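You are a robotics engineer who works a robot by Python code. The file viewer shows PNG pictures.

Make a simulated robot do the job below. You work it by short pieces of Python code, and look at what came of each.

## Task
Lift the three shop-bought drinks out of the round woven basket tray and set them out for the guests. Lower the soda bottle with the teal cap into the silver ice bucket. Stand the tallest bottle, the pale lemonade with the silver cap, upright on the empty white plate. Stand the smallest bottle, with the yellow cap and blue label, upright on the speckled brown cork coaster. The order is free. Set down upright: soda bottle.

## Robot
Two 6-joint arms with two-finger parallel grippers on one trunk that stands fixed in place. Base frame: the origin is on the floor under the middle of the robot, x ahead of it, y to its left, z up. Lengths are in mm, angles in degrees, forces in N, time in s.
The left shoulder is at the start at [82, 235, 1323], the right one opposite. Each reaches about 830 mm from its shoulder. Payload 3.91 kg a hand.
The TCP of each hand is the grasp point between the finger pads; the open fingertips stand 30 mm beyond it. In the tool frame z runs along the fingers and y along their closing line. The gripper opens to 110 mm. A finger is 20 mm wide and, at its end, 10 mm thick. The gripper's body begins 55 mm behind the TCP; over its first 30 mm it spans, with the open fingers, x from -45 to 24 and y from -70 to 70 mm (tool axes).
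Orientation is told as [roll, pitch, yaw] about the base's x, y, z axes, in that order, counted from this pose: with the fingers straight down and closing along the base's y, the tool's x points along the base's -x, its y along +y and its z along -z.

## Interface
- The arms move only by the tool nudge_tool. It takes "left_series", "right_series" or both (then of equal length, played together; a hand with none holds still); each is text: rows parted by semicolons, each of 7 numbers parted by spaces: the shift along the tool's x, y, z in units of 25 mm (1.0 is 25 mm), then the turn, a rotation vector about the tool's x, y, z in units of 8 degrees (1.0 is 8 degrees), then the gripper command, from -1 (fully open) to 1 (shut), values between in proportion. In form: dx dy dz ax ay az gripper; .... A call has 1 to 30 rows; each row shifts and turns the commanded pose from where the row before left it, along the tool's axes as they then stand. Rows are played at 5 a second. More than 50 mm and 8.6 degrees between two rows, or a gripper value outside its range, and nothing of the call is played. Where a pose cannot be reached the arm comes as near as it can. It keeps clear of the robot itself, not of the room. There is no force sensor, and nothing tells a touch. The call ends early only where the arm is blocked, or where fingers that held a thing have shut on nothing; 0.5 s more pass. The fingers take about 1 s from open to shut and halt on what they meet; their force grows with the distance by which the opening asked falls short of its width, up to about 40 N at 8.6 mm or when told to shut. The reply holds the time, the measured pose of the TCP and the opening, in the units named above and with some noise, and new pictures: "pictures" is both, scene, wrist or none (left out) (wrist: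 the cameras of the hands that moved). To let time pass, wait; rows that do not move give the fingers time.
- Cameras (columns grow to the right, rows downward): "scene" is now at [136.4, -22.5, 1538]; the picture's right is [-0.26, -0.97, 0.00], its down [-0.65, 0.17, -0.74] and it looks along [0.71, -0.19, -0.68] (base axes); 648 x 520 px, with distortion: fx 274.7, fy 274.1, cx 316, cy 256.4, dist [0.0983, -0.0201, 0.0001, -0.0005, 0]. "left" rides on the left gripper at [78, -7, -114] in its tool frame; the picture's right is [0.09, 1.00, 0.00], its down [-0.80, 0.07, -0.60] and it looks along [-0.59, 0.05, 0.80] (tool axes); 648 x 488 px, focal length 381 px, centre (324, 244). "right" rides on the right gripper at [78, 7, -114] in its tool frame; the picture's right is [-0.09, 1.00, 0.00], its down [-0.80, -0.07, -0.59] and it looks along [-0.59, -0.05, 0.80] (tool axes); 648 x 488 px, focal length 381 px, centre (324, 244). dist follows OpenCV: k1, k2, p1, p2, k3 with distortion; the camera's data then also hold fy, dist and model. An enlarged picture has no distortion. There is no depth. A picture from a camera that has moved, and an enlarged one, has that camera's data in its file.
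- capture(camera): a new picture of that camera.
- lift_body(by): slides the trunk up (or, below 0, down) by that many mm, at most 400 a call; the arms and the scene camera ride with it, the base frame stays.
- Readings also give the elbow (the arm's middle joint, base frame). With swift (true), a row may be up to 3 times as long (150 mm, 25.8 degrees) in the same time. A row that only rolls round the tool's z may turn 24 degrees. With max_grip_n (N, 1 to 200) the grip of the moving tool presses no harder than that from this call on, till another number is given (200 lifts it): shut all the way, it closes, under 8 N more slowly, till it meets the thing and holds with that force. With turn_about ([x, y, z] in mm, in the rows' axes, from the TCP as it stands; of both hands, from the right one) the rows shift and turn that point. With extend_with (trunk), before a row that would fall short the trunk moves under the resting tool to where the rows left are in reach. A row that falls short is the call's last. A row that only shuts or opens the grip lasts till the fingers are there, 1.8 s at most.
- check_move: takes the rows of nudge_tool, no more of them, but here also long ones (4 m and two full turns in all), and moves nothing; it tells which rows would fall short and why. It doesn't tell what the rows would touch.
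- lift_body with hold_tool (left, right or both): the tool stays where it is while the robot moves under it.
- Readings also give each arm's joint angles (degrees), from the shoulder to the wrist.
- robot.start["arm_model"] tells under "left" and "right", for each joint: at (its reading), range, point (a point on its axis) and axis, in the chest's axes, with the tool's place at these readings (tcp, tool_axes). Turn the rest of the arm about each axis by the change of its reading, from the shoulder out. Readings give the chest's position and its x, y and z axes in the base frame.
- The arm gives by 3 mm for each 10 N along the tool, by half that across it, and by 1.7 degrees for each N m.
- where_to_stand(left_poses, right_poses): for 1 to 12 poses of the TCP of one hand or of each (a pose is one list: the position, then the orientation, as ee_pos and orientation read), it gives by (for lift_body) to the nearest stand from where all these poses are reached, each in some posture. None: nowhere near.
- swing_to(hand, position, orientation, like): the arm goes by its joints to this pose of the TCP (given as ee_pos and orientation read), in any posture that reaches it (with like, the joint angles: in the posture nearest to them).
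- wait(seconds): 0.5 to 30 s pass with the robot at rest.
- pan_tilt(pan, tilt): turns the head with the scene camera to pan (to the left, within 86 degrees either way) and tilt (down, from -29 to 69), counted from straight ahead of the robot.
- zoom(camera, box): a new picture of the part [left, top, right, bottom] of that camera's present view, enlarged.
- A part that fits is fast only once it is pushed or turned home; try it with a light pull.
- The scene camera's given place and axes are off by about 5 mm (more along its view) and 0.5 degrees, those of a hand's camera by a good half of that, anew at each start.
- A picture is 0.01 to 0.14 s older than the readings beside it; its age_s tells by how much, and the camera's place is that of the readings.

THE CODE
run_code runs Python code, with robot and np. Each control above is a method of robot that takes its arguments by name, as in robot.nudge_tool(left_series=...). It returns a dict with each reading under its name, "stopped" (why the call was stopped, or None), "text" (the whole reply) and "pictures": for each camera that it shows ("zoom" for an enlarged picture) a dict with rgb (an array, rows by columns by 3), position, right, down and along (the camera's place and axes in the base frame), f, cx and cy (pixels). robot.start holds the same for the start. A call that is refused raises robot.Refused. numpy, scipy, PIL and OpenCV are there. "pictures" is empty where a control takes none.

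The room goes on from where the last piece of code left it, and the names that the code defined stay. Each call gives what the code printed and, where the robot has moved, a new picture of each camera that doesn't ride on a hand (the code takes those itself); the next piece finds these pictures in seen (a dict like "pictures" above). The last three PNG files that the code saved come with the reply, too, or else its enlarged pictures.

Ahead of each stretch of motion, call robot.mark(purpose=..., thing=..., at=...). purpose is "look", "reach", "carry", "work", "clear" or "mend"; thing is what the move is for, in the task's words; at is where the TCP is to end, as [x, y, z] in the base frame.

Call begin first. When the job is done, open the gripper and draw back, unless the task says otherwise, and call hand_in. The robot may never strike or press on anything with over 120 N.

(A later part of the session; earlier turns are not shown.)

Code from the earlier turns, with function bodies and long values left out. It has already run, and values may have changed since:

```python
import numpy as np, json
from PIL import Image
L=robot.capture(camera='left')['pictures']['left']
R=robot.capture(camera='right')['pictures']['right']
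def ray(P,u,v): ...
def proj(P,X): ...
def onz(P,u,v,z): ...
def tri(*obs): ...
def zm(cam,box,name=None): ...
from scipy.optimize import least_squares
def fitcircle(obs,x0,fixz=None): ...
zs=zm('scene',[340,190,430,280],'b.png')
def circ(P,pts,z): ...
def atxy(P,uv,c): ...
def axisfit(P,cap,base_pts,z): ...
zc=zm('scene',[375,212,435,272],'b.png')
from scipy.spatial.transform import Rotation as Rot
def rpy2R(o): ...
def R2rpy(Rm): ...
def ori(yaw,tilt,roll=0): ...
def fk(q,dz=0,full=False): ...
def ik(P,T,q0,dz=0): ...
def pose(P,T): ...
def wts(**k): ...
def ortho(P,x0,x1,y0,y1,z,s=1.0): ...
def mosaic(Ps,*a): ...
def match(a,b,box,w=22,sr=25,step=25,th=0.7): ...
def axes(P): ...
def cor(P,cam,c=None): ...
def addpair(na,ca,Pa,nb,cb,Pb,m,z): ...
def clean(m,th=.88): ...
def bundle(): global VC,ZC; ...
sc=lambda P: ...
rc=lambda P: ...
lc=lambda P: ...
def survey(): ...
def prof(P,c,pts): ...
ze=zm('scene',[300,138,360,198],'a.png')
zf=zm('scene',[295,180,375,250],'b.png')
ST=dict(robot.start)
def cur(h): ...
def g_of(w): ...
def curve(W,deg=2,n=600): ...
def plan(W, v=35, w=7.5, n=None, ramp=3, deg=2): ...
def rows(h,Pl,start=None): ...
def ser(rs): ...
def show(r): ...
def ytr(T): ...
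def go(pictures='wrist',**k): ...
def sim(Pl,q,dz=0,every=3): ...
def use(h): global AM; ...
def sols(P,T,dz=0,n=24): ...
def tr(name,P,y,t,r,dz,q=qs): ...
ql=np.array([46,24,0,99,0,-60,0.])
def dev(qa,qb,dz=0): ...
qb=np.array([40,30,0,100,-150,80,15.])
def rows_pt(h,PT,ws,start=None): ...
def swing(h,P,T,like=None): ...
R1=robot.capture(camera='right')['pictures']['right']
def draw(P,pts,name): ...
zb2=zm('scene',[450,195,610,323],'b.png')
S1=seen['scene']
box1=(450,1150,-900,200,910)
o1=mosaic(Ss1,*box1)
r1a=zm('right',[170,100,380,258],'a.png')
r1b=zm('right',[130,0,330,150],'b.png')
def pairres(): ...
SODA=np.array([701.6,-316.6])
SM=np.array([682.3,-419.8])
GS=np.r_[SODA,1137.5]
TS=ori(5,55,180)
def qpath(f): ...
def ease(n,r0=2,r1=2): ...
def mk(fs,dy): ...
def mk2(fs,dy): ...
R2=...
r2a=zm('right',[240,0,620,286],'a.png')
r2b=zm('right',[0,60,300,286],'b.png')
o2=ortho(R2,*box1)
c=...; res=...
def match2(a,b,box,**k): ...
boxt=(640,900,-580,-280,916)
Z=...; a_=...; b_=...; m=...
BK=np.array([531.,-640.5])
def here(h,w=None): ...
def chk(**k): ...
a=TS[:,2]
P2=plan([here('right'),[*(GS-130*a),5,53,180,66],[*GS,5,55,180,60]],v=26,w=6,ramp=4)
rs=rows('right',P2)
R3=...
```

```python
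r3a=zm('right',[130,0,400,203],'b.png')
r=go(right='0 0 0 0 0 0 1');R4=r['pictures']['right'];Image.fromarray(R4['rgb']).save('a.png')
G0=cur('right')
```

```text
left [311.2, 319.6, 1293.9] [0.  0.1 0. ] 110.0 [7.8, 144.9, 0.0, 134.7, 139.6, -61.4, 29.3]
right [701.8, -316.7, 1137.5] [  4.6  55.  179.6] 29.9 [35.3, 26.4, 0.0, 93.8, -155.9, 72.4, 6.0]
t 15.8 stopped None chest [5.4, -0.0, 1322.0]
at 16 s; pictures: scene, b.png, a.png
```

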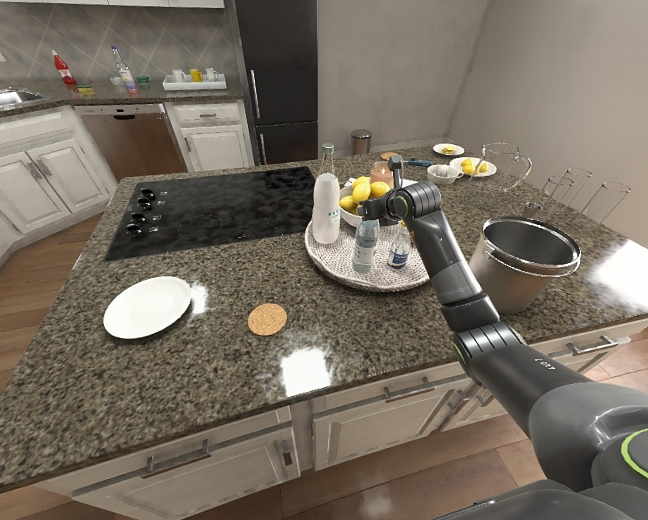

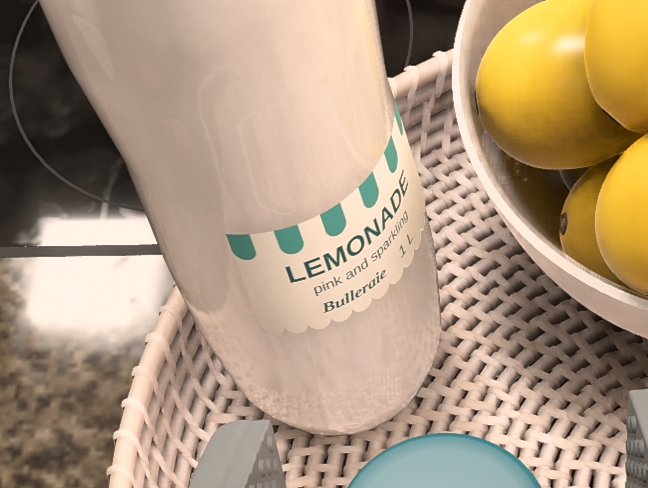

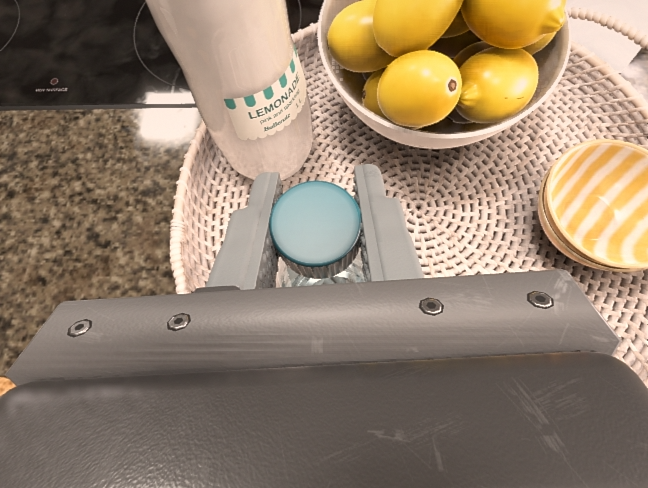

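```python
YB=-42
tr('over',[*BK,1345],YB,55,180,0,qb);tr('in',[*BK,1130],YB,55,180,0,qb)
P3=plan([here('right',0),[700,-317,1290,4.6,55,180,0],[670,-350,1360,0,55,180,0],[560,-590,1365,-36,55,180,0],[*BK,1360,YB,55,180,0],[*BK,1325,YB,55,180,0]],v=27,w=6,ramp=4)
qe=sim(P3,np.array(ST['right_joint angles']),every=2)
rs=rows('right',P3)
print('clear small',min(max(np.hypot(*(c[:2]-SM))-32-16,c[2]-221-1085) for c in P3))
if chk(right=rs) and qe[1]<90:
    robot.mark(purpose='carry',thing='soda bottle with the teal cap',at=[531,-640,1135])
    r=go(right=rs);R5=r['pictures']['right'];Image.fromarray(R5['rgb']).save('a.png')
    z5=zm('scene',[440,70,648,320])
    p,T=cur('right');draw(sc(z5),[p,p-[0,0,110],p-[0,0,220.5],[*BK,1099]],'b.png')
```

```text
over [ 531. -640. 1345.] -42 55 180 0 [  28.   85.    0.   95. -133.   82.   48.] 0.0 [ 161. -578. 1320.]
in [ 531. -640. 1130.] -42 55 180 0 [   7.   68.    0.   97. -155.   65.   57.] 0.0 [ 128. -560. 1199.]
0 [ 702. -317. 1138.    5.   55.  180.] [  36.   26.    0.   93. -156.   72.    6.] 0.0 step 1.0 elbow [ 308. -369. 1086.]
2 [ 702. -317. 1150.    5.   55.  180.] [  37.   27.    0.   94. -156.   74.    6.] 0.0 step 1.0 elbow [ 313. -372. 1092.]
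4 [ 701. -317. 1189.    5.   55.  180.] [  41.   29.    0.   95. -154.   79.    8.] 0.0 step 3.0 elbow [ 328. -379. 1111.]
6 [ 698. -320. 1241.    4.   55.  180.] [  46.   31.    0.   96. -152.   85.   10.] 0.0 step 3.0 elbow [ 348. -387. 1142.]
8 [ 693. -325. 1292.    4.   55.  180.] [  51.   34.    0.   96. -149.   90.   12.] 0.0 step 3.0 elbow [ 365. -396. 1175.]
10 [ 679. -342. 1336.    1.   55.  180.] [  56.   38.    0.   97. -147.   95.   15.] 0.0 step 3.0 elbow [ 371. -413. 1207.]
12 [ 656. -385. 1354.   -5.   55.  180.] [  55.   45.    0.   99. -145.   98.   20.] 0.0 step 3.0 elbow [ 354. -446. 1224.]
14 [ 633. -431. 1361.  -12.   55.  180.] [  53.   52.    0.  101. -143.   98.   25.] 0.0 step 4.0 elbow [ 328. -479. 1236.]
16 [ 612. -477. 1363.  -19.   55.  180.] [  50.   59.    0.  101. -142.   97.   30.] 0.0 step 4.0 elbow [ 297. -509. 1249.]
18 [ 590. -524. 1363.  -26.   55.  180.] [  46.   66.    0.  100. -140.   95.   34.] 0.0 step 4.0 elbow [ 263. -535. 1264.]
20 [ 568. -571. 1364.  -33.   55.  180.] [  42.   73.    0.   98. -138.   92.   39.] 0.0 step 3.0 elbow [ 228. -555. 1283.]
22 [ 545. -617. 1362.  -39.   55.  180.] [  36.   80.    0.   96. -135.   88.   43.] 0.0 step 4.0 elbow [ 191. -570. 1305.]
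24 [ 532. -639. 1338.  -42.   55.  180.] [  27.   85.    0.   96. -133.   81.   49.] 0.0 step 4.0 elbow [ 159. -579. 1318.]
26 [ 531. -640. 1325.  -42.   55.  180.] [  25.   86.    0.   97. -134.   79.   50.] 0.0 step 1.0 elbow [ 153. -580. 1317.]
clear small 30.269318970542827
[26] every row is in reach
left [310.8, 319.5, 1293.9] [0.  0.1 0. ] 110.0 [7.8, 144.8, 0.0, 134.7, 139.6, -61.4, 29.3]
right [697.0, -319.2, 1237.4] [  4.4  55.  179.5] 0.2 [45.1, 31.9, 0.0, 97.2, -151.0, 84.8, 10.1]
t 17.4 stopped stopped in row 6 (right hand): the held thing left the tool; the commanded pose is now the measured one chest [5.2, -0.0, 1322.0]
at 17 s; pictures: scene, a.png, b.png
```

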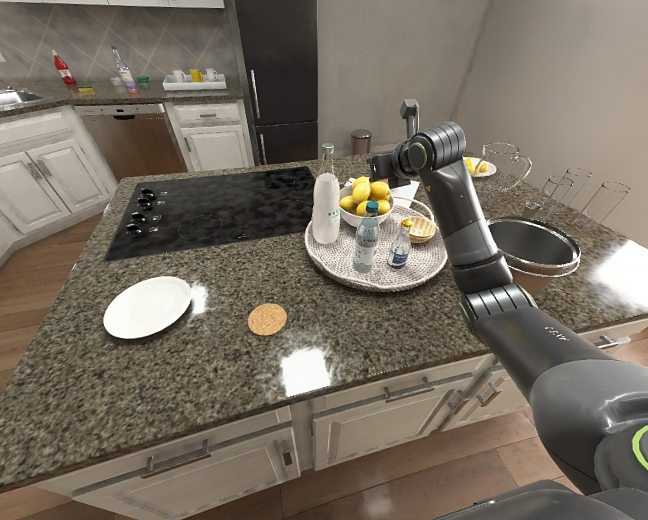

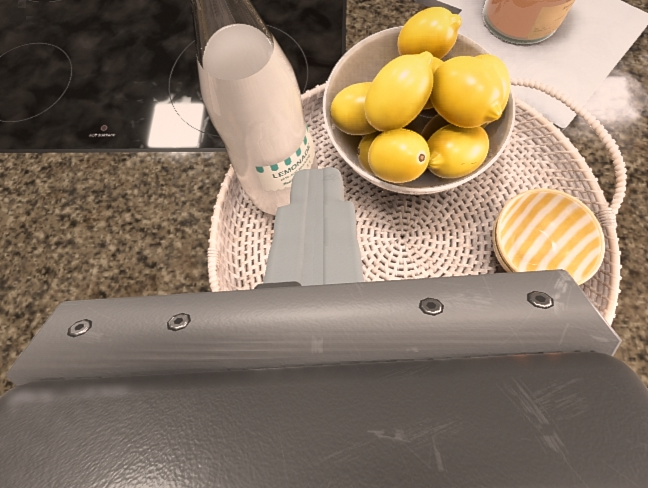

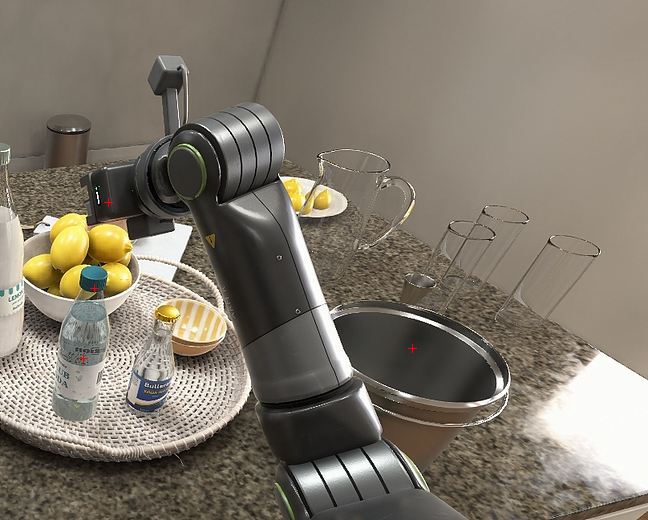

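```python
print(r['text'][:400])
zs5=zm('scene',[340,190,430,280]);za5=zm('scene',[345,195,395,245])
draw(sc(zs5),[[*SODA,1146],[*SM,1085]],'a.png');draw(sc(za5),[[*SODA,1146]],'b.png')
print(np.array(rs[:7]).round(2))
```

```text
t: 17.4
left_ee_pos: [310.8, 319.5, 1293.9]
left_orientation: [0.0, 0.1, 0.0]
left_width: 110.0
left_joint angles: [7.8, 144.8, 0.0, 134.7, 139.6, -61.4, 29.3]
left_elbow: [71.4, 436.3, 1610.6]
right_ee_pos: [697.0, -319.2, 1237.4]
right_orientation: [0.7, 55.0, -174.7]
right_width: 0.2
right_joint angles: [45.1, 31.9, 0.0, 97.2, -151.0, 84.8, 10.1]
right_elbow: [341.6, -392.2, 1137.5]
right joint
[[ 0.1   0.   -0.08  0.   -0.    0.    1.  ]
 [ 0.31  0.   -0.23 -0.   -0.    0.    1.  ]
 [ 0.52  0.01 -0.38 -0.   -0.    0.01  1.  ]
 [ 0.72  0.02 -0.54 -0.01 -0.    0.01  1.  ]
 [ 0.82  0.03 -0.63 -0.01 -0.    0.02  1.  ]
 [ 0.81  0.05 -0.64 -0.02 -0.    0.02  1.  ]
 [ 0.79  0.08 -0.66 -0.03 -0.    0.03  1.  ]]
at 17 s; pictures: a.png, b.png
```

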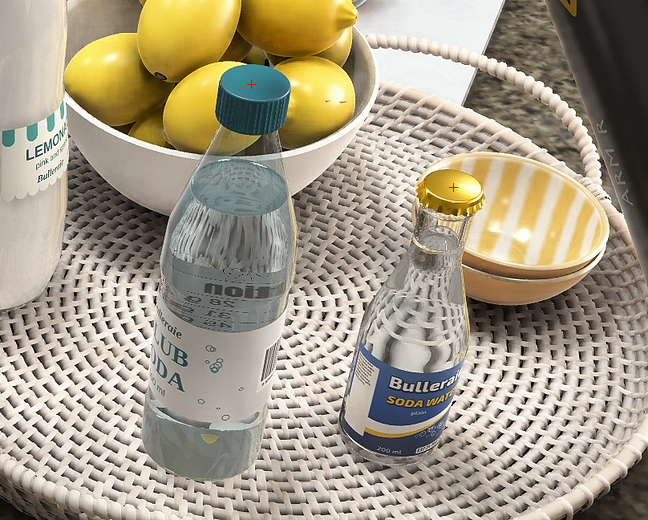

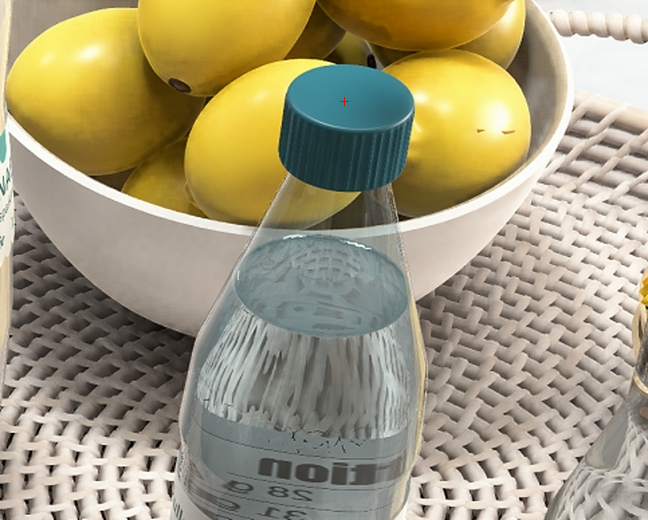

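```python
c=onz(sc(za5),350,98,1146);print(c, onz(sc(zs5),450.5,185,1085),onz(sc(zs),448,184,1085))
SODA=c[:2].copy();GS=np.r_[SODA,1132.5]
h=here('right',62)
P4=plan([h,[*GS,4.6,55,180,62]],v=14,ramp=4)
rs=rows('right',P4)
if chk(right=rs):
    robot.mark(purpose='mend',thing='soda bottle with the teal cap',at=[float(v) for v in GS])
    r=go(right=rs);R6=r['pictures']['right'];p,T=cur('right');draw(rc(R6),[p*[1,1,0]+[0,0,1146]],'a.png')
```

```text
[ 702.37459259 -318.64773838 1146.        ] [ 683.80774805 -419.1912962  1085.        ] [ 683.80474191 -419.3125384  1085.        ]
[12] every row is in reach
left [311.1, 319.5, 1293.9] [0.  0.1 0. ] 110.0 [7.8, 144.9, 0.0, 134.7, 139.6, -61.4, 29.3]
right [700.8, -318.8, 1131.6] [   4.7   55.1 -179.9] 61.9 [34.9, 26.5, 0.0, 93.4, -155.4, 71.7, 6.1]
t 20.1 stopped None chest [5.4, -0.1, 1322.0]
at 20 s; pictures: scene, a.png
```

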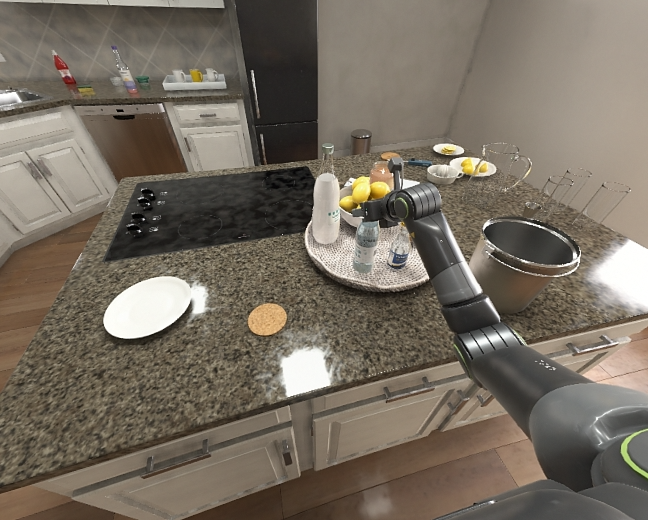

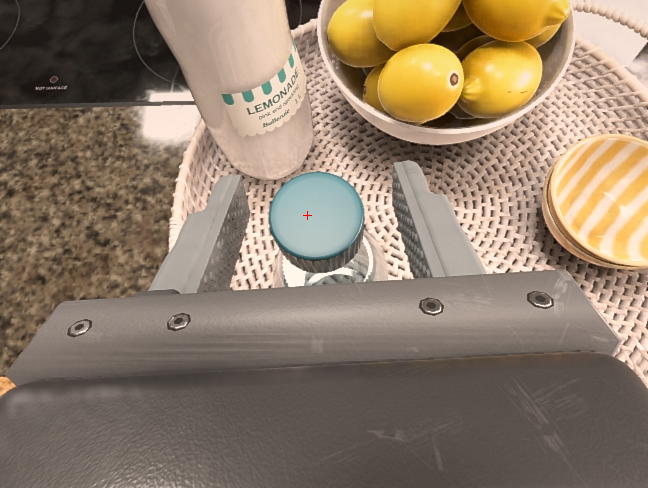

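```python
p,T=cur('right');print(T.T@(R6['position']-p),(T.T@axes(R6)).round(3))
print(G0[1].T@(R4['position']-G0[0]),(G0[1].T@axes(R4)).round(3))
r=go(right='0 0 0 0 0 0 1');R7=r['pictures']['right'];G0=cur('right')
h=here('right',0);h2=list(h);h2[2]+=12
robot.mark(purpose='carry',thing='soda bottle with the teal cap',at=[531,-640,1130])
r=go(right=rows('right',plan([h,h2],n=4,ramp=2)));R8=r['pictures']['right']
Image.fromarray(np.hstack([R7['rgb'],R8['rgb']])).save('a.png')
p,T=cur('right');print(T.T@(R8['position']-p))
zs8=zm('scene',[340,190,430,280],'b.png')
```

```text
[  78.71752737    8.56133051 -113.5325262 ] [[-0.087 -0.801 -0.592]
 [ 0.996 -0.069 -0.053]
 [ 0.002 -0.595  0.804]]
[  77.69556677    7.92780304 -113.69273875] [[-0.088 -0.802 -0.591]
 [ 0.996 -0.071 -0.052]
 [-0.001 -0.593  0.805]]
left [311.4, 319.5, 1293.8] [0.  0.1 0. ] 110.0 [7.8, 144.8, 0.0, 134.7, 139.6, -61.4, 29.3]
right [700.8, -319.7, 1132.6] [   4.8   55.  -179.9] 30.0 [35.0, 26.6, 0.0, 93.4, -155.3, 71.7, 6.1]
t 21.5 stopped None chest [5.7, -0.1, 1322.0]
left [311.6, 319.0, 1293.9] [0.  0.1 0. ] 110.0 [8.0, 144.7, 0.0, 134.8, 139.5, -61.5, 29.4]
right [702.7, -320.7, 1144.1] [   4.9   55.  -180. ] 30.0 [35.9, 27.2, 0.0, 94.2, -154.9, 73.3, 6.6]
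t 22.6 stopped None chest [6.6, 0.3, 1322.8]
[  78.57454053    4.34897354 -116.0011121 ]
at 23 s; pictures: scene, a.png, b.png
```

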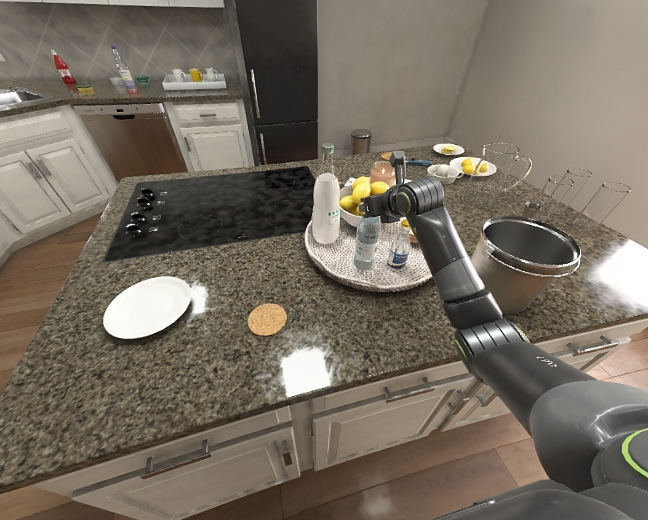

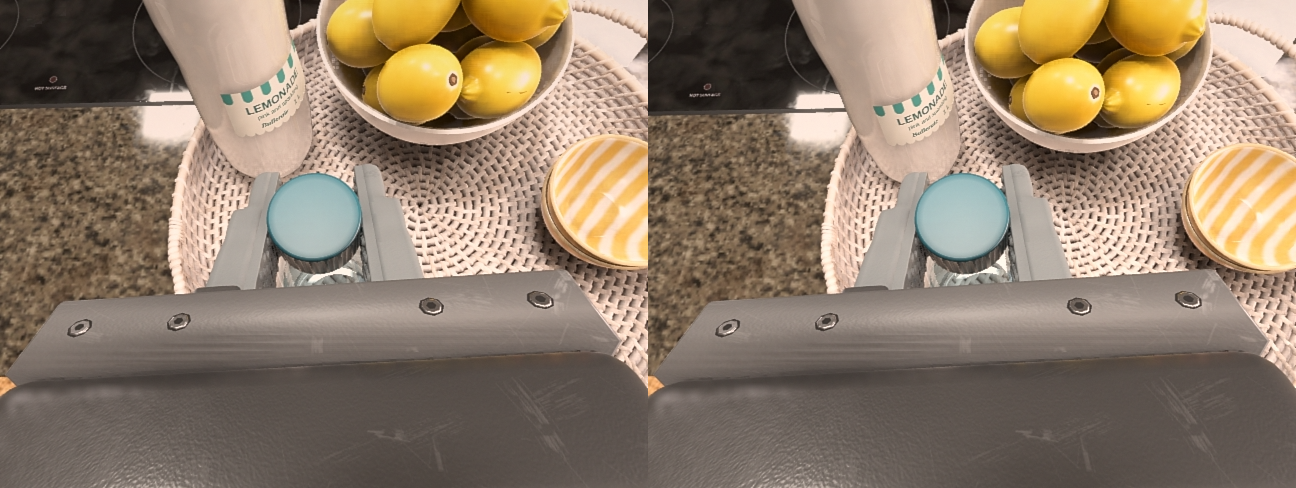

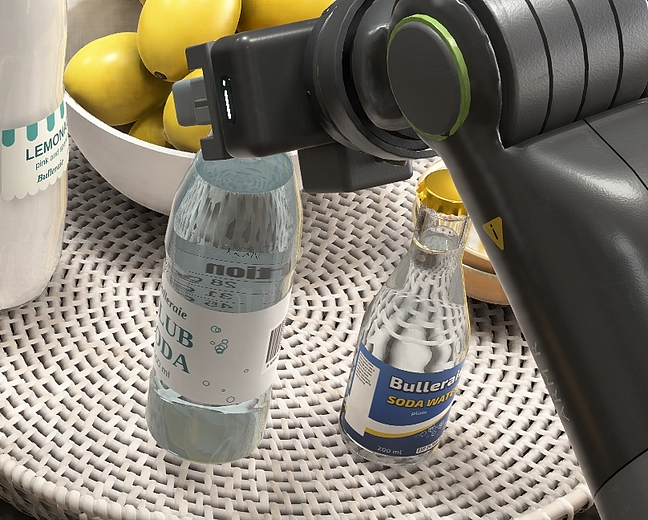

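```python
CAMT={}
for hh,sg in(('right',1),('left',-1)):
    A=np.array([[-0.0875*sg,-0.8015,-0.5915],[0.996,-0.0705*sg,-0.052*sg],[0,-0.5937,0.8047]]);CAMT[hh]=(np.array([78.1,6.9*sg,-114.2]),Rot.from_matrix(A).as_matrix())
def cur(h):
    P=robot.capture(camera=h)['pictures'][h];T=Rot.from_matrix(axes(P)@CAMT[h][1].T).as_matrix();return np.array(P['position'])-T@CAMT[h][0],T
def tcp_of(P,h):
    T=Rot.from_matrix(axes(P)@CAMT[h][1].T).as_matrix();return (np.array(P['position'])-T@CAMT[h][0]).round(1),ytr(T)
print([tcp_of(P,'right') for P in(R,R1,R3,R6,R7,R8)],tcp_of(L,'left'))
P3=plan([here('right',0),[699,-319,1290,4.6,55,180,0],[668,-352,1355,0,55,180,0],[560,-590,1360,-36,55,180,0],[*BK,1355,YB,55,180,0],[*BK,1325,YB,55,180,0],[*BK,1290,YB,55,180,0]],v=26,w=6,ramp=5)
rs=rows('right',P3)
print('clear small',min(max(np.hypot(*(c[:2]-SM))-32-16,c[2]-216-1085) for c in P3),'rim',min(max(abs(np.hypot(*(c[:2]-BK))-88)-32-8,c[2]-216-1099) for c in P3))
if chk(right=rs):
    r=go(right=rs);R9=r['pictures']['right'];draw(rc(R9),[[*(BK+94*np.array([np.cos(a),np.sin(a)])),1099] for a in np.arange(0,6.28,.4)],'a.png')
    z5=zm('scene',[440,120,648,320])
    p,T=cur('right');print(p);draw(sc(z5),[p,p-[0,0,110],p-[0,0,215],[*BK,1099]],'b.png')
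```

```text
[(array([ 346.9, -376.5, 1295.2]), array([ 0.,  0., -0.])), (array([ 581.3, -420.1, 1288. ]), array([  5. ,  50.4, 179.8])), (array([ 701.6, -315.8, 1137. ]), array([  4.7,  54.7, 179.9])), (array([ 701.7, -320.2, 1131.7]), array([   4.9,   55. , -179.8])), (array([ 701.9, -320.7, 1132.4]), array([   4.9,   55. , -179.9])), (array([ 701.2, -318.1, 1145.5]), array([   4.8,   55. , -179.9]))] (array([ 311.8,  320.2, 1293.4]), array([ 0. ,  0. , -0.1]))
clear small 30.14228872733777 rim 41.361877477485805
[28] every row is in reach
left [311.3, 317.3, 1294.6] [0.  0.1 0. ] 110.0 [7.6, 144.8, 0.0, 134.5, 139.5, -61.4, 29.2]
right [531.8, -640.7, 1288.7] [-42.2  55.  179.9] 30.0 [17.5, 86.6, 0.0, 99.1, -134.9, 74.3, 55.4]
t 29.3 stopped None chest [4.0, -1.9, 1322.6]
[ 529.49607247 -640.24528201 1287.86427164]
at 29 s; pictures: scene, a.png, b.png
```

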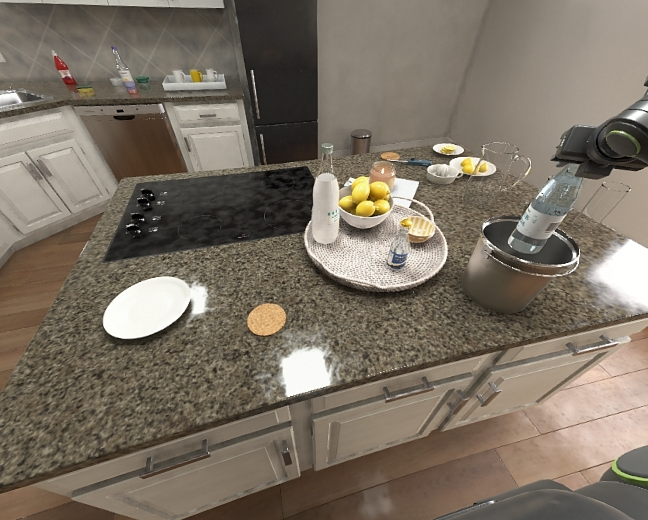

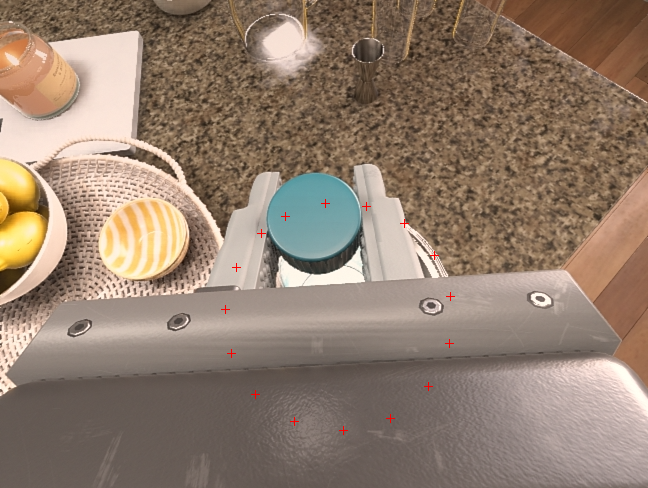

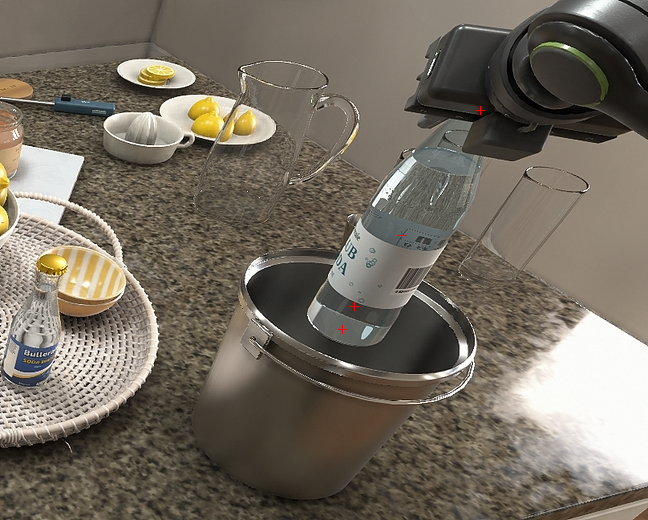

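```python
CMD={}
def meas(h):
    p,T=cur_cam(h);return (p+np.array(ST[h+'_ee_pos']))/2,T
cur_cam=cur
CMD['right']=meas('right');CMD['left']=(np.array([311.2,319.4,1293.7]),ori(0,0,0))
def cur(h): return CMD[h]
def go(pictures='wrist',**k):
    a={};rr={}
    for h in('left','right'):
        if h in k:
            x=k.pop(h);a[h+'_series']=x if isinstance(x,str) else ser(x);rr[h]=[np.array(t.split(),float) for t in a[h+'_series'].split(';')]
    r=robot.nudge_tool(pictures=pictures,**a,**k);ST.update(r);show(r)
    for h in rr:
        p,T=CMD[h]
        for x in rr[h]: p=p+T@x[:3]*25;T=T@Rot.from_rotvec(np.radians(x[3:6]*8)).as_matrix()
        m=meas(h);print(h,'cmd',p.round(1),ytr(T),'meas-cmd',(m[0]-p).round(1))
        CMD[h]=m if r['stopped'] else (p,T)
    return r
h=here('right',0)
P5=plan([h,[*BK,1130.5,YB,55,180,0]],v=18,ramp=6)
rs=rows('right',P5)
if chk(right=rs):
    r=go(right=rs);R10=r['pictures']['right']
    Image.fromarray(np.hstack([R9['rgb'][120:300,220:420],R10['rgb'][120:300,220:420]])).resize((1200,540)).save('a.png')
    z6=zm('scene',[440,150,648,320],'b.png')
```

```text
[15] every row is in reach
left [311.4, 317.2, 1294.6] [0.  0.1 0. ] 110.0 [7.6, 144.8, 0.0, 134.5, 139.5, -61.4, 29.2]
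right [530.4, -642.7, 1130.8] [ -42.1   55.  -180. ] 30.0 [6.5, 69.4, 0.0, 97.8, -154.3, 65.0, 57.9]
t 32.5 stopped None chest [4.1, -1.9, 1322.6]
right cmd [ 531.  -640.5 1130.5] [ -42.   55. -180.] meas-cmd [-0.3 -1.8  1. ]
at 33 s; pictures: scene, a.png, b.png
```

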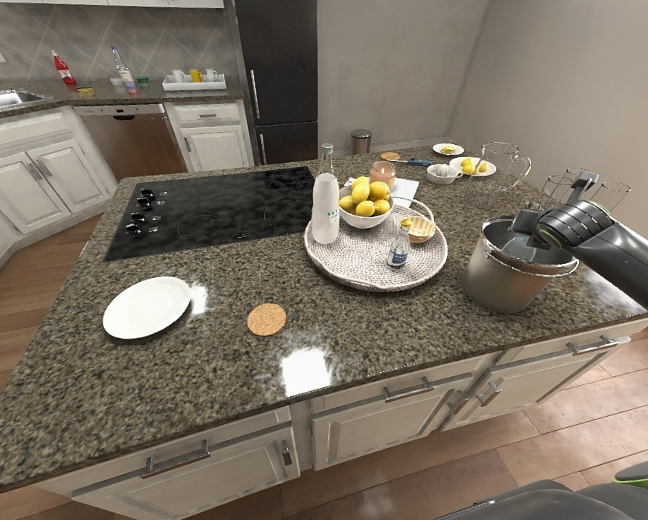

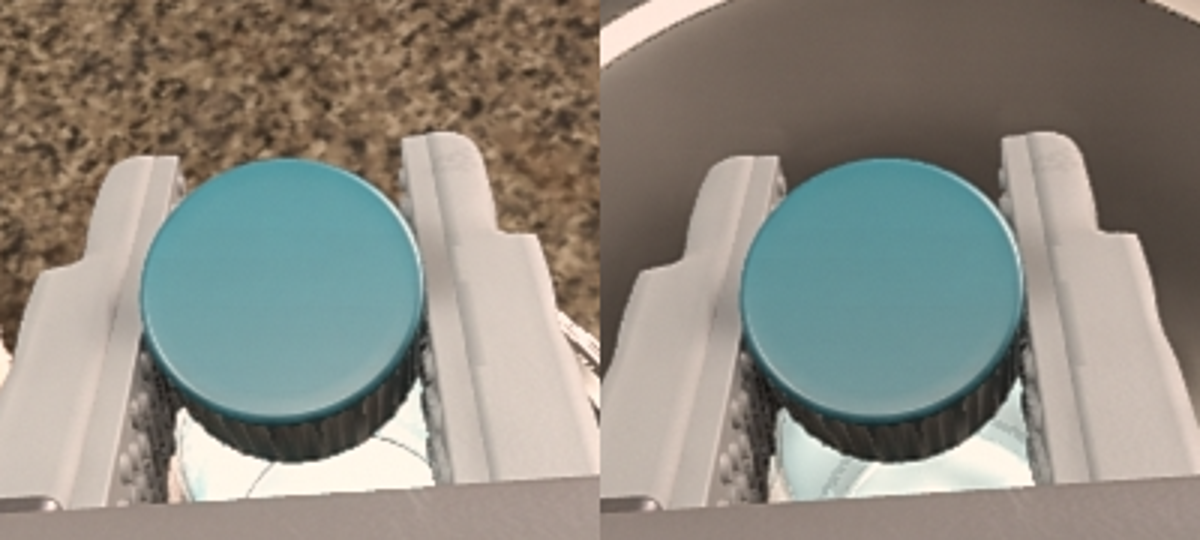

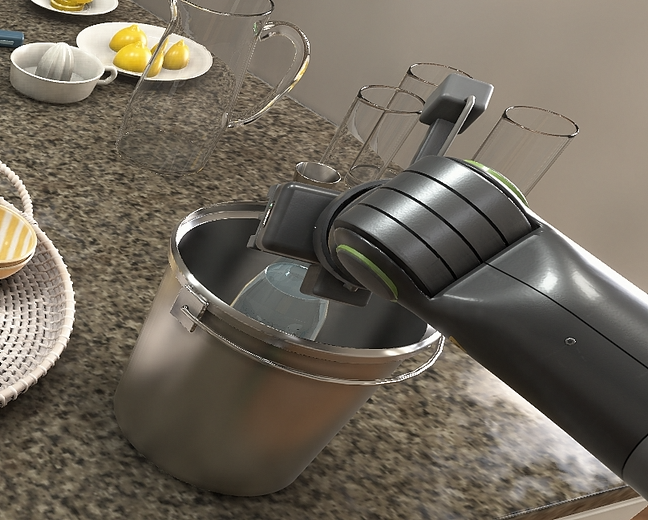

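```python
h=here('right',0);h2=list(h);h2[2]-=2.5
r=go(right=rows('right',plan([h,h2],n=2,ramp=1)));R11=r['pictures']['right']
robot.mark(purpose='clear',thing='soda bottle with the teal cap',at=[500,-610,1195])
r=go(right='0 0 0 0 0 0 %.3f'%g_of(66));R12=r['pictures']['right']
Image.fromarray(np.hstack([R10['rgb'],R11['rgb'],R12['rgb']])[:330]).save('a.png')
```

```text
left [311.4, 317.2, 1294.6] [0.  0.1 0. ] 110.0 [7.6, 144.8, 0.0, 134.5, 139.5, -61.4, 29.2]
right [530.2, -641.4, 1128.6] [ -42.1   55.  -180. ] 30.0 [6.2, 69.2, 0.0, 97.7, -154.5, 64.8, 58.0]
t 33.3 stopped None chest [4.1, -2.0, 1322.6]
right cmd [ 531.  -640.5 1128. ] [ -42.   55. -180.] meas-cmd [-0.6 -0.6  0.4]
left [311.1, 317.5, 1294.5] [0.  0.1 0. ] 110.0 [7.4, 145.1, 0.0, 134.5, 139.7, -61.2, 29.0]
right [530.3, -641.4, 1129.1] [ -42.1   55.  -180. ] 65.8 [6.4, 69.1, 0.0, 97.5, -154.4, 64.8, 57.7]
t 34.3 stopped None chest [3.6, -1.5, 1323.7]
right cmd [ 531.  -640.5 1128. ] [ -42.   55. -180.] meas-cmd [-0.5 -0.5  0.8]
at 34 s; pictures: scene, a.png
```

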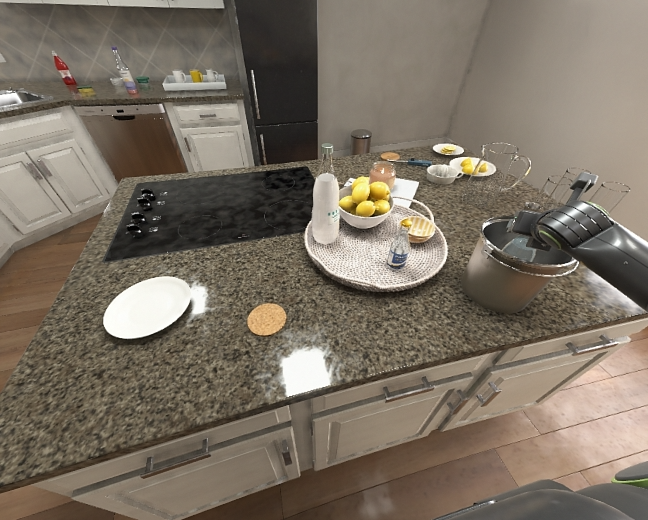

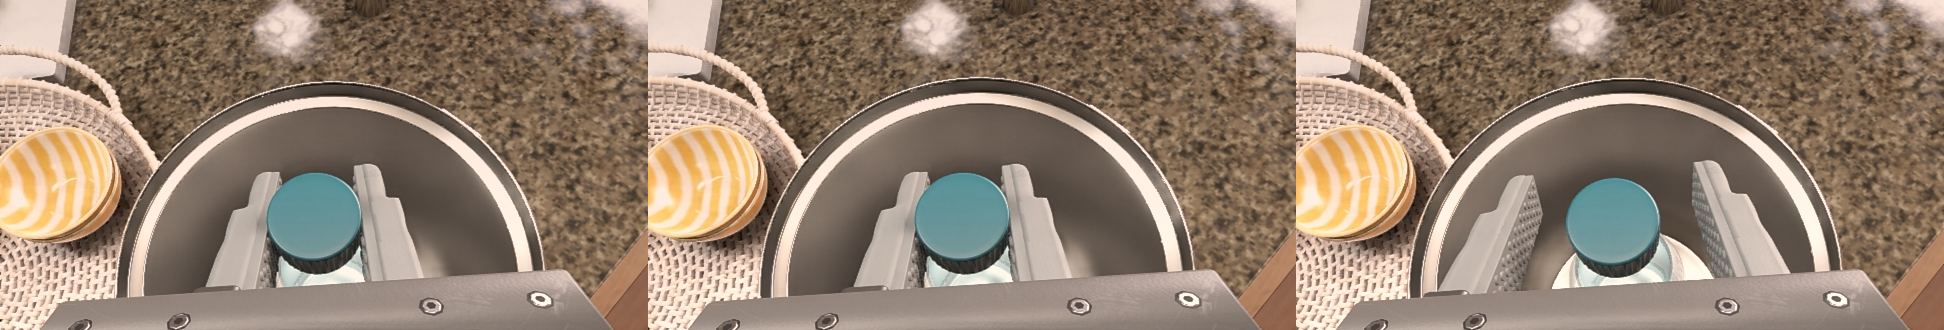

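```python
obs=[(rc(r3a),[(42,0),(80,70),(120,150),(150,225),(185,300),(375,0),(385,65),(400,110),(420,180),(435,260)]),(rc(r1b),[(5,10),(50,100),(100,185),(135,255),(175,325),(272,0),(300,80),(340,150),(380,230)]),(sc(zf),[(178,5),(163,90),(162,150),(160,195),(154,260),(151,340),(345,10),(357,90),(355,170),(355,260),(353,340)])]
kn=np.array([940,990,1030,1060,1090,1130])
def f(p):
    o=[]
    for P,pts in obs:
        for uv in pts:
            O,d=ray(P,*uv);t=((p[:2]-O[:2])@d[:2])/(d[:2]@d[:2]);X=O+t*d;o.append(np.hypot(*(X[:2]-p[:2]))-np.interp(X[2],kn,p[2:]))
    return o
o=least_squares(f,[876,-248,45,45,45,42,42,35]);print(o.x.round(1),np.round(o.fun,1))
LEM=o.x[:2];print('top',atxy(sc(ze),(300,60),LEM))
print('lemon near',tri((rc(R5),355,108),(rc(R3),357,35)),'upper lemon',tri((rc(R5),399,92),(sc(zf),515,95)),'front',tri((rc(R5),422,157),(rc(R3),453,84)))
print('bowl',fitcircle([(rc(R5),[(323,100),(335,145),(365,175),(420,191),(470,176),(505,140),(515,105),(335,62),(370,34)]),(rc(R3),[(318,25),(330,75),(365,115),(430,133),(500,125),(550,90),(571,35)])],[945,-400,1005,110]))
use('left');ql0=np.array(ST['left_joint angles']);CA=np.array(ST['chest axes']).T; CP=np.array([4,-1,1323.])
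print(fk(ql0)[0])
for dz in(-80,):
  for y in(-25,-40):
    for t in(60,75):
      for z in (1065,1215):
        tr('Lmid',[700,-10,z],y,t,0,dz,ql);tr('Lplate',[709,284,z],y+25,t,0,dz,ql)
use('right')
for dz in(-60,-80,-100):
    for t in (70,78): tr('lem',[*LEM,1068],8,t,180,dz,qb);tr('mid',[700,-10,1062],40,t,180,dz,qb)
```

```text
[ 870.3 -245.3   42.6   47.5   43.7   40.4   41.2   34.1] [ 2.1 -1.1  0.7  1.3  0.5 -0.6 -0.5  0.  -0.3 -0.4  0.  -1.9 -0.4 -0.2 -0.1  1.1 -0.4  0.1  0.9 -1.   0.2 -0.4 -0.1 -0.4  0.7 -0.3  1.3  1.  -0.9
 -0.9]
top [ 870.3 -245.4 1240.7]
lemon near (array([ 926.39338244, -333.2713374 , 1008.0032852 ]), [2.2, 2.2]) upper lemon (array([ 905.64459124, -376.95794799, 1058.4231801 ]), [0.7, 0.7]) front (array([ 842.91438868, -398.29388291, 1042.98393287]), [1.0, 1.0])
bowl (array([ 943.2, -404.6,  997.3,  109.7]), array([-3.3, -2.2,  1.4,  4.3,  0.2, -2.2,  0.1,  0.7,  3. , -0.4, -1.6,  2.3, -0.5, -0.2, -1.4, -0.2]))
[ 308.70774385  319.23420607 1294.73156412]
Lmid [ 700  -10 1065] -25 60 0 -80 [ 43. -15.   0.  86.   1. -68. -10.] 0.0 [ 315.  121. 1001.]
Lplate [ 709  284 1065] 0 60 0 -80 [ 36.  19.   0.  95.  12. -70.  10.] 0.0 [312. 328. 991.]
Lmid [ 700  -10 1215] -25 60 0 -80 [ 61.  -9.   0.  88.   5. -86.  -1.] 0.0 [ 385.  130. 1082.]
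Lplate [ 709  284 1215] 0 60 0 -80 [ 52.  25.   0.  97.  18. -88.  14.] 0.0 [ 379.  346. 1079.]
Lmid [ 700  -10 1065] -25 75 0 -80 [ 36. -16.   0.  88.   6. -49. -16.] 0.0 [283. 119. 976.]
Lplate [ 709  284 1065] 0 75 0 -80 [ 30.  17.   0.  97.   7. -51.  11.] 0.0 [279. 323. 964.]
Lmid [ 700  -10 1215] -25 75 0 -80 [ 53. -12.   0.  94.   4. -69.  -5.] 0.0 [ 356.  125. 1042.]
Lplate [ 709  284 1215] 0 75 0 -80 [ 45.  24.   0. 102.  13. -72.  15.] 0.0 [ 351.  349. 1041.]
Lmid [ 700  -10 1065] -40 60 0 -80 [ 45.  -8.   0.  83.  21. -70. -22.] 0.0 [ 335.  157. 1006.]
Lplate [ 709  284 1065] -15 60 0 -80 [ 36.  25.   0.  92.  33. -66.  -3.] 0.0 [ 308.  364. 1004.]
Lmid [ 700  -10 1215] -40 60 0 -80 [ 61.  -3.   0.  85.  24. -85. -10.] 0.0 [ 399.  166. 1089.]
Lplate [ 709  284 1215] -15 60 0 -80 [ 52.  32.   0.  94.  37. -82.   4.] 0.0 [ 369.  383. 1090.]
Lmid [ 700  -10 1065] -40 75 0 -80 [ 38.  -9.   0.  85.  30. -54. -30.] 0.0 [307. 161. 980.]
Lplate [ 709  284 1065] -15 75 0 -80 [ 29.  24.   0.  93.  34. -46.  -6.] 0.0 [276. 365. 979.]
Lmid [ 700  -10 1215] -40 75 0 -80 [ 54.  -4.   0.  90.  27. -69. -14.] 0.0 [ 375.  169. 1048.]
Lplate [ 709  284 1215] -15 75 0 -80 [ 44.  32.   0.  99.  36. -64.   5.] 0.0 [ 339.  392. 1055.]
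lem [ 870. -245. 1068.] 8 70 180 -60 [  58.   14.    0.   41. -154.   29.  -12.] 0.0 [ 404. -276. 1109.]
mid [ 700  -10 1062] 40 70 180 -60 [  38.   -6.    0.   84. -150.   58.  -29.] 0.0 [ 308. -176.  997.]
lem [ 870. -245. 1068.] 8 78 180 -60 [  56.   14.    0.   41. -148.   19.  -19.] 0.0 [ 396. -276. 1095.]
mid [ 700  -10 1062] 40 78 180 -60 [  35.   -6.    0.   83. -143.   49.  -36.] 0.0 [ 295. -178.  987.]
lem [ 870. -245. 1068.] 8 70 180 -80 [  59.   15.    0.   43. -155.   32.  -10.] 0.0 [ 406. -278. 1093.]
mid [ 700  -10 1062] 40 70 180 -80 [  39.   -6.    0.   86. -151.   60.  -27.] 0.0 [ 316. -177.  983.]
lem [ 870. -245. 1068.] 8 78 180 -80 [  56.   14.    0.   44. -151.   22.  -15.] 0.0 [ 397. -278. 1077.]
mid [ 700  -10 1062] 40 78 180 -80 [  36.   -6.    0.   85. -145.   51.  -33.] 0.0 [ 302. -178.  972.]
lem [ 870. -245. 1068.] 8 70 180 -100 [  60.   15.    0.   45. -156.   35.   -9.] 0.0 [ 408. -280. 1078.]
mid [ 700  -10 1062] 40 70 180 -100 [  41.   -6.    0.   87. -152.   62.  -25.] 0.0 [ 324. -177.  970.]
lem [ 870. -245. 1068.] 8 78 180 -100 [  57.   15.    0.   46. -153.   25.  -12.] 0.0 [ 399. -281. 1062.]
mid [ 700  -10 1062] 40 78 180 -100 [  38.   -6.    0.   87. -146.   53.  -30.] 0.0 [ 310. -179.  958.]
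at 34 s; pictures: none, as the robot has not moved
```

```python
DZ=-70
TL=ori(8,78,180);GL=np.r_[LEM,1068]-3*TL[:,2];PL=GL-115*TL[:,2]-[0,0,DZ]
use('right')
P6=plan([here('right',66),[505,-617,1215,YB,55,180,66],[600,-400,1215,-8,68,180,110],[*PL,8,78,180,110]],n=26,ramp=4)
sim(P6,np.array(ST['right_joint angles']),every=3)
rsR=rows('right',P6)
use('left')
qw,e=ik([590,190,1200],ori(-25,78,0),ql);print(qw.round(),e)
offL=CMD['left'][0]-fk(ql0)[0]
fs=ease(26,3,4)
def mkL(dy): return [(fk(ql0+(qw-ql0)*f)[0]+offL*(1-f)+np.array([0,dy,0])*min(f/.25,(1-f)/.75),fk(ql0+(qw-ql0)*f)[1]) for f in fs]
for f,(p,T) in list(zip(fs,mkL(0)))[::2]: print((ql0+(qw-ql0)*f).round(),p.round(),ytr(T))
for dy in(-2,0,2,4,6,8): print(dy,end=' ');chk(right=rsR,left=rows_pt('left',mkL(dy),[110]*26))
use('right')
```

```text
0 [ 531. -640. 1128.  -42.   55.  180.] [   7.   68.    0.   97. -155.   65.   57.] 0.0 step 1.0 elbow [ 128. -560. 1197.]
3 [ 525. -632. 1152.  -42.   55.  180.] [   6.   72.    0.  101. -152.   67.   59.] 0.0 step 2.0 elbow [ 123. -568. 1219.]
6 [ 525. -587. 1198.  -37.   57.  180.] [   7.   77.    0.  109. -148.   70.   62.] 0.0 step 3.0 elbow [ 123. -576. 1251.]
9 [ 546. -524. 1215.  -27.   61.  180.] [  13.   70.    0.  115. -151.   73.   55.] 0.0 step 3.0 elbow [ 149. -563. 1215.]
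12 [ 577. -463. 1213.  -18.   64.  180.] [  19.   58.    0.  117. -156.   73.   43.] 0.0 step 5.0 elbow [ 187. -526. 1156.]
15 [ 616. -407. 1205.  -10.   68.  180.] [  24.   44.    0.  114. -161.   70.   31.] 0.0 step 4.0 elbow [ 227. -471. 1106.]
18 [ 660. -355. 1193.   -3.   71.  180.] [  28.   33.    0.  108. -164.   63.   20.] 0.0 step 4.0 elbow [ 260. -413. 1076.]
21 [ 707. -307. 1179.    3.   75.  180.] [  32.   24.    0.   98. -164.   54.   10.] 0.0 step 4.0 elbow [ 288. -361. 1065.]
24 [ 748. -269. 1165.    7.   77.  180.] [  36.   18.    0.   88. -162.   45.    2.] 0.0 step 3.0 elbow [ 310. -325. 1068.]
26 [ 756. -261. 1163.    8.   78.  180.] [  36.   17.    0.   85. -161.   43.    1.] 0.0 step 1.0 elbow [ 315. -319. 1070.]
[ 22.  18.   0. 123.  32. -64.  -2.] 0.0001243630168297621
[  8. 144.   0. 134. 139. -61.  29.] [ 313.  321. 1293.] [0.  0.4 0.7]
[  8. 137.   0. 134. 133. -61.  27.] [ 329.  329. 1286.] [-34.3   5.2 -28.2]
[ 10. 125.   0. 133. 123. -62.  24.] [ 354.  337. 1274.] [-35.2  12.8 -21.8]
[ 11. 114.   0. 132. 113. -62.  21.] [ 381.  341. 1261.] [-35.6  20.8 -16. ]
[ 12. 103.   0. 131. 104. -62.  19.] [ 410.  340. 1248.] [-35.7  29.  -11. ]
[ 14.  91.   0. 129.  94. -62.  16.] [ 439.  333. 1236.] [-35.5  37.2  -6.9]
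[ 15.  80.   0. 128.  85. -62.  13.] [ 468.  323. 1225.] [-34.9  45.3  -3.6]
[ 16.  69.   0. 127.  75. -63.  10.] [ 496.  307. 1215.] [-33.9  52.9  -1.1]
[ 18.  57.   0. 126.  66. -63.   8.] [ 522.  288. 1208.] [-32.5  60.    0.5]
[ 19.  46.   0. 125.  56. -63.   5.] [ 546.  265. 1203.] [-30.8  66.4   1.3]
[ 20.  35.   0. 124.  46. -63.   2.] [ 566.  237. 1200.] [-28.6  71.9   1.3]
[ 21.  24.   0. 123.  37. -63.  -1.] [ 582.  209. 1199.] [-26.4  76.    0.6]
[ 22.  18.   0. 123.  33. -64.  -2.] [ 589.  192. 1200.] [-25.2  77.8   0.1]
-2 [26, 26] left hand would fall short: row 14, 15, 16, 17, 18, 19, 20, 21, 22, 23, 24, 25 (row 14: joint 4 at its end (1 is at the shoulder); short by 18.0 mm and 4.0 degrees; another posture of the arm reaches the last pose; with extend_with the robot looks for a place from which the rows are in reach)
0 [26, 26] left hand would fall short: row 14, 15, 16, 17, 18, 19, 20, 21, 22, 23, 24, 25 (row 14: joint 4 at its end (1 is at the shoulder); short by 17.0 mm and 4.0 degrees; another posture of the arm reaches the last pose; with extend_with the robot looks for a place from which the rows are in reach)
2 [26, 26] every row is in reach
4 [26, 26] every row is in reach
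6 [26, 26] left hand would fall short: row 8 (row 8: the arm can't take that pose from this posture; short by 14.0 mm and 5.0 degrees; another posture of the arm reaches the last pose; with extend_with the robot looks for a place from which the rows are in reach)
8 [26, 26] left hand would fall short: row 8 (row 8: the arm can't take that pose from this posture; short by 14.0 mm and 5.0 degrees; another posture of the arm reaches the last pose; with extend_with the robot looks for a place from which the rows are in reach)
at 34 s; pictures: scene
```

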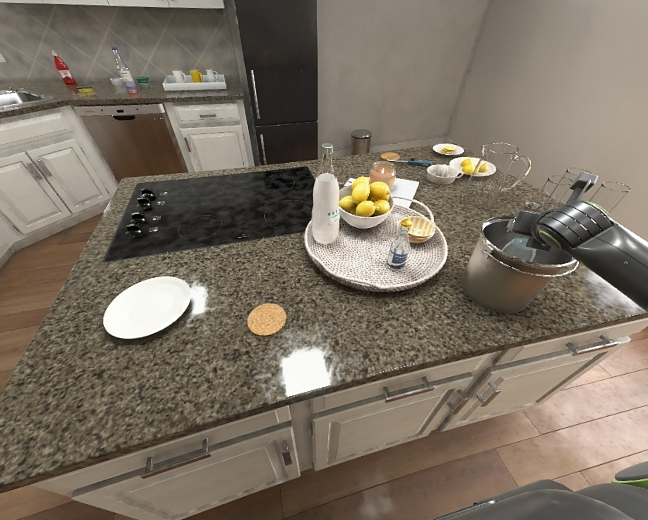

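```python
YL=12
TL=ori(YL,78,180);GL=np.r_[LEM,1068]-3*TL[:,2];PL=GL-115*TL[:,2]-[0,0,DZ]
use('right')
P6=plan([here('right',66),[518,-629,1195,YB,55,180,66],[520,-590,1205,-30,57,180,90],[630,-380,1190,6,68,180,110],[*PL,YL,78,180,110]],n=28,ramp=4)
sim(P6,np.array(ST['right_joint angles']),every=3)
rsR=rows('right',P6)
use('left')
qw,e=ik([600,190,1200],ori(-25,78,0),ql);print(qw.round(),e)
fs=ease(28,3,4)
qL=lambda f:ql0+(qw-ql0)*f+np.array([0,0,0,-16,0,0,0])*np.sin(np.pi*f**.8)
def mkL(dy): return [(fk(qL(f))[0]+offL*(1-f)+np.array([0,dy,0])*min(f/.25,(1-f)/.75),fk(qL(f))[1]) for f in fs]
for f,(p,T) in list(zip(fs,mkL(0)))[::3]: print(qL(f).round(),p.round(),ytr(T))
for dy in(-2,0,2,4,6,8): print(dy,end=' ');chk(right=rsR,left=rows_pt('left',mkL(dy),[110]*28))
use('right')
```

```text
0 [ 531. -640. 1128.  -42.   55.  180.] [   7.   68.    0.   97. -155.   65.   57.] 0.0 step 1.0 elbow [ 128. -560. 1197.]
3 [ 527. -636. 1151.  -42.   55.  180.] [   7.   72.    0.  100. -152.   67.   59.] 0.0 step 2.0 elbow [ 125. -568. 1219.]
6 [ 519. -609. 1200.  -36.   56.  180.] [   3.   83.    0.  106. -143.   63.   63.] 0.0 step 4.0 elbow [ 109. -583. 1284.]
9 [ 542. -551. 1201.  -24.   59.  180.] [   6.   78.    0.  111. -145.   60.   55.] 0.0 step 4.0 elbow [ 120. -577. 1251.]
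12 [ 570. -494. 1198.  -14.   62.  180.] [  12.   67.    0.  113. -146.   61.   43.] 0.0 step 4.0 elbow [ 150. -555. 1195.]
15 [ 602. -440. 1193.   -5.   65.  180.] [  18.   55.    0.  112. -147.   61.   30.] 0.0 step 4.0 elbow [ 188. -518. 1143.]
18 [ 640. -389. 1187.    2.   68.  180.] [  23.   44.    0.  108. -149.   59.   19.] 0.0 step 4.0 elbow [ 228. -468. 1103.]
21 [ 681. -342. 1178.    7.   72.  180.] [  28.   33.    0.  101. -151.   55.    8.] 0.0 step 3.0 elbow [ 264. -415. 1080.]
24 [ 726. -297. 1169.   10.   76.  180.] [  33.   25.    0.   92. -152.   48.   -0.] 0.0 step 3.0 elbow [ 295. -365. 1072.]
27 [ 755. -271. 1163.   12.   78.  180.] [  36.   20.    0.   84. -152.   42.   -6.] 0.0 step 2.0 elbow [ 314. -337. 1075.]
28 [ 757. -269. 1163.   12.   78.  180.] [  37.   20.    0.   84. -152.   42.   -6.] 0.0 step 1.0 elbow [ 315. -335. 1076.]
[ 23.  17.   0. 121.  32. -63.  -3.] 0.00012751613497216397
[  8. 144.   0. 133. 139. -61.  29.] [ 318.  322. 1296.] [0.  1.2 0.1]
[  9. 132.   0. 125. 129. -61.  26.] [ 378.  356. 1311.] [-21.   13.6 -17.4]
[ 11. 116.   0. 118. 116. -62.  22.] [ 433.  396. 1306.] [-22.   25.8 -15.2]
[ 13. 101.   0. 114. 102. -62.  18.] [ 477.  421. 1279.] [-22.7  35.2 -13.1]
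[ 15.  85.   0. 112.  89. -62.  14.] [ 514.  421. 1239.] [-23.7  42.9 -10.8]
[ 17.  70.   0. 112.  76. -62.  10.] [ 546.  393. 1201.] [-25.   50.3  -8.2]
[ 19.  54.   0. 114.  63. -62.   6.] [ 572.  341. 1177.] [-26.1  58.   -5.1]
[ 21.  38.   0. 116.  50. -63.   2.] [ 591.  276. 1173.] [-26.4  66.4  -2.3]
[ 23.  23.   0. 119.  37. -63.  -1.] [ 599.  213. 1189.] [-25.7  74.8  -0.4]
[ 23.  17.   0. 121.  32. -63.  -3.] [ 600.  190. 1200.] [-25.  78.   0.]
-2 [28, 28] left hand would fall short: row 14, 15, 16, 17, 18, 19, 20, 21, 22, 23, 24, 25, 26, 27 (row 14: joint 4 at its end (1 is at the shoulder); short by 9.0 mm and 1.0 degrees; another posture of the arm reaches the last pose; with extend_with the robot looks for a place from which the rows are in reach)
0 [28, 28] left hand would fall short: row 14, 15, 16, 17, 18, 19, 20, 21, 22, 23, 24, 25, 26, 27 (row 14: joint 4 at its end (1 is at the shoulder); short by 9.0 mm and 1.0 degrees; another posture of the arm reaches the last pose; with extend_with the robot looks for a place from which the rows are in reach)
2 [28, 28] every row is in reach
4 [28, 28] every row is in reach
6 [28, 28] every row is in reach
8 [28, 28] every row is in reach
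at 34 s; pictures: scene
```

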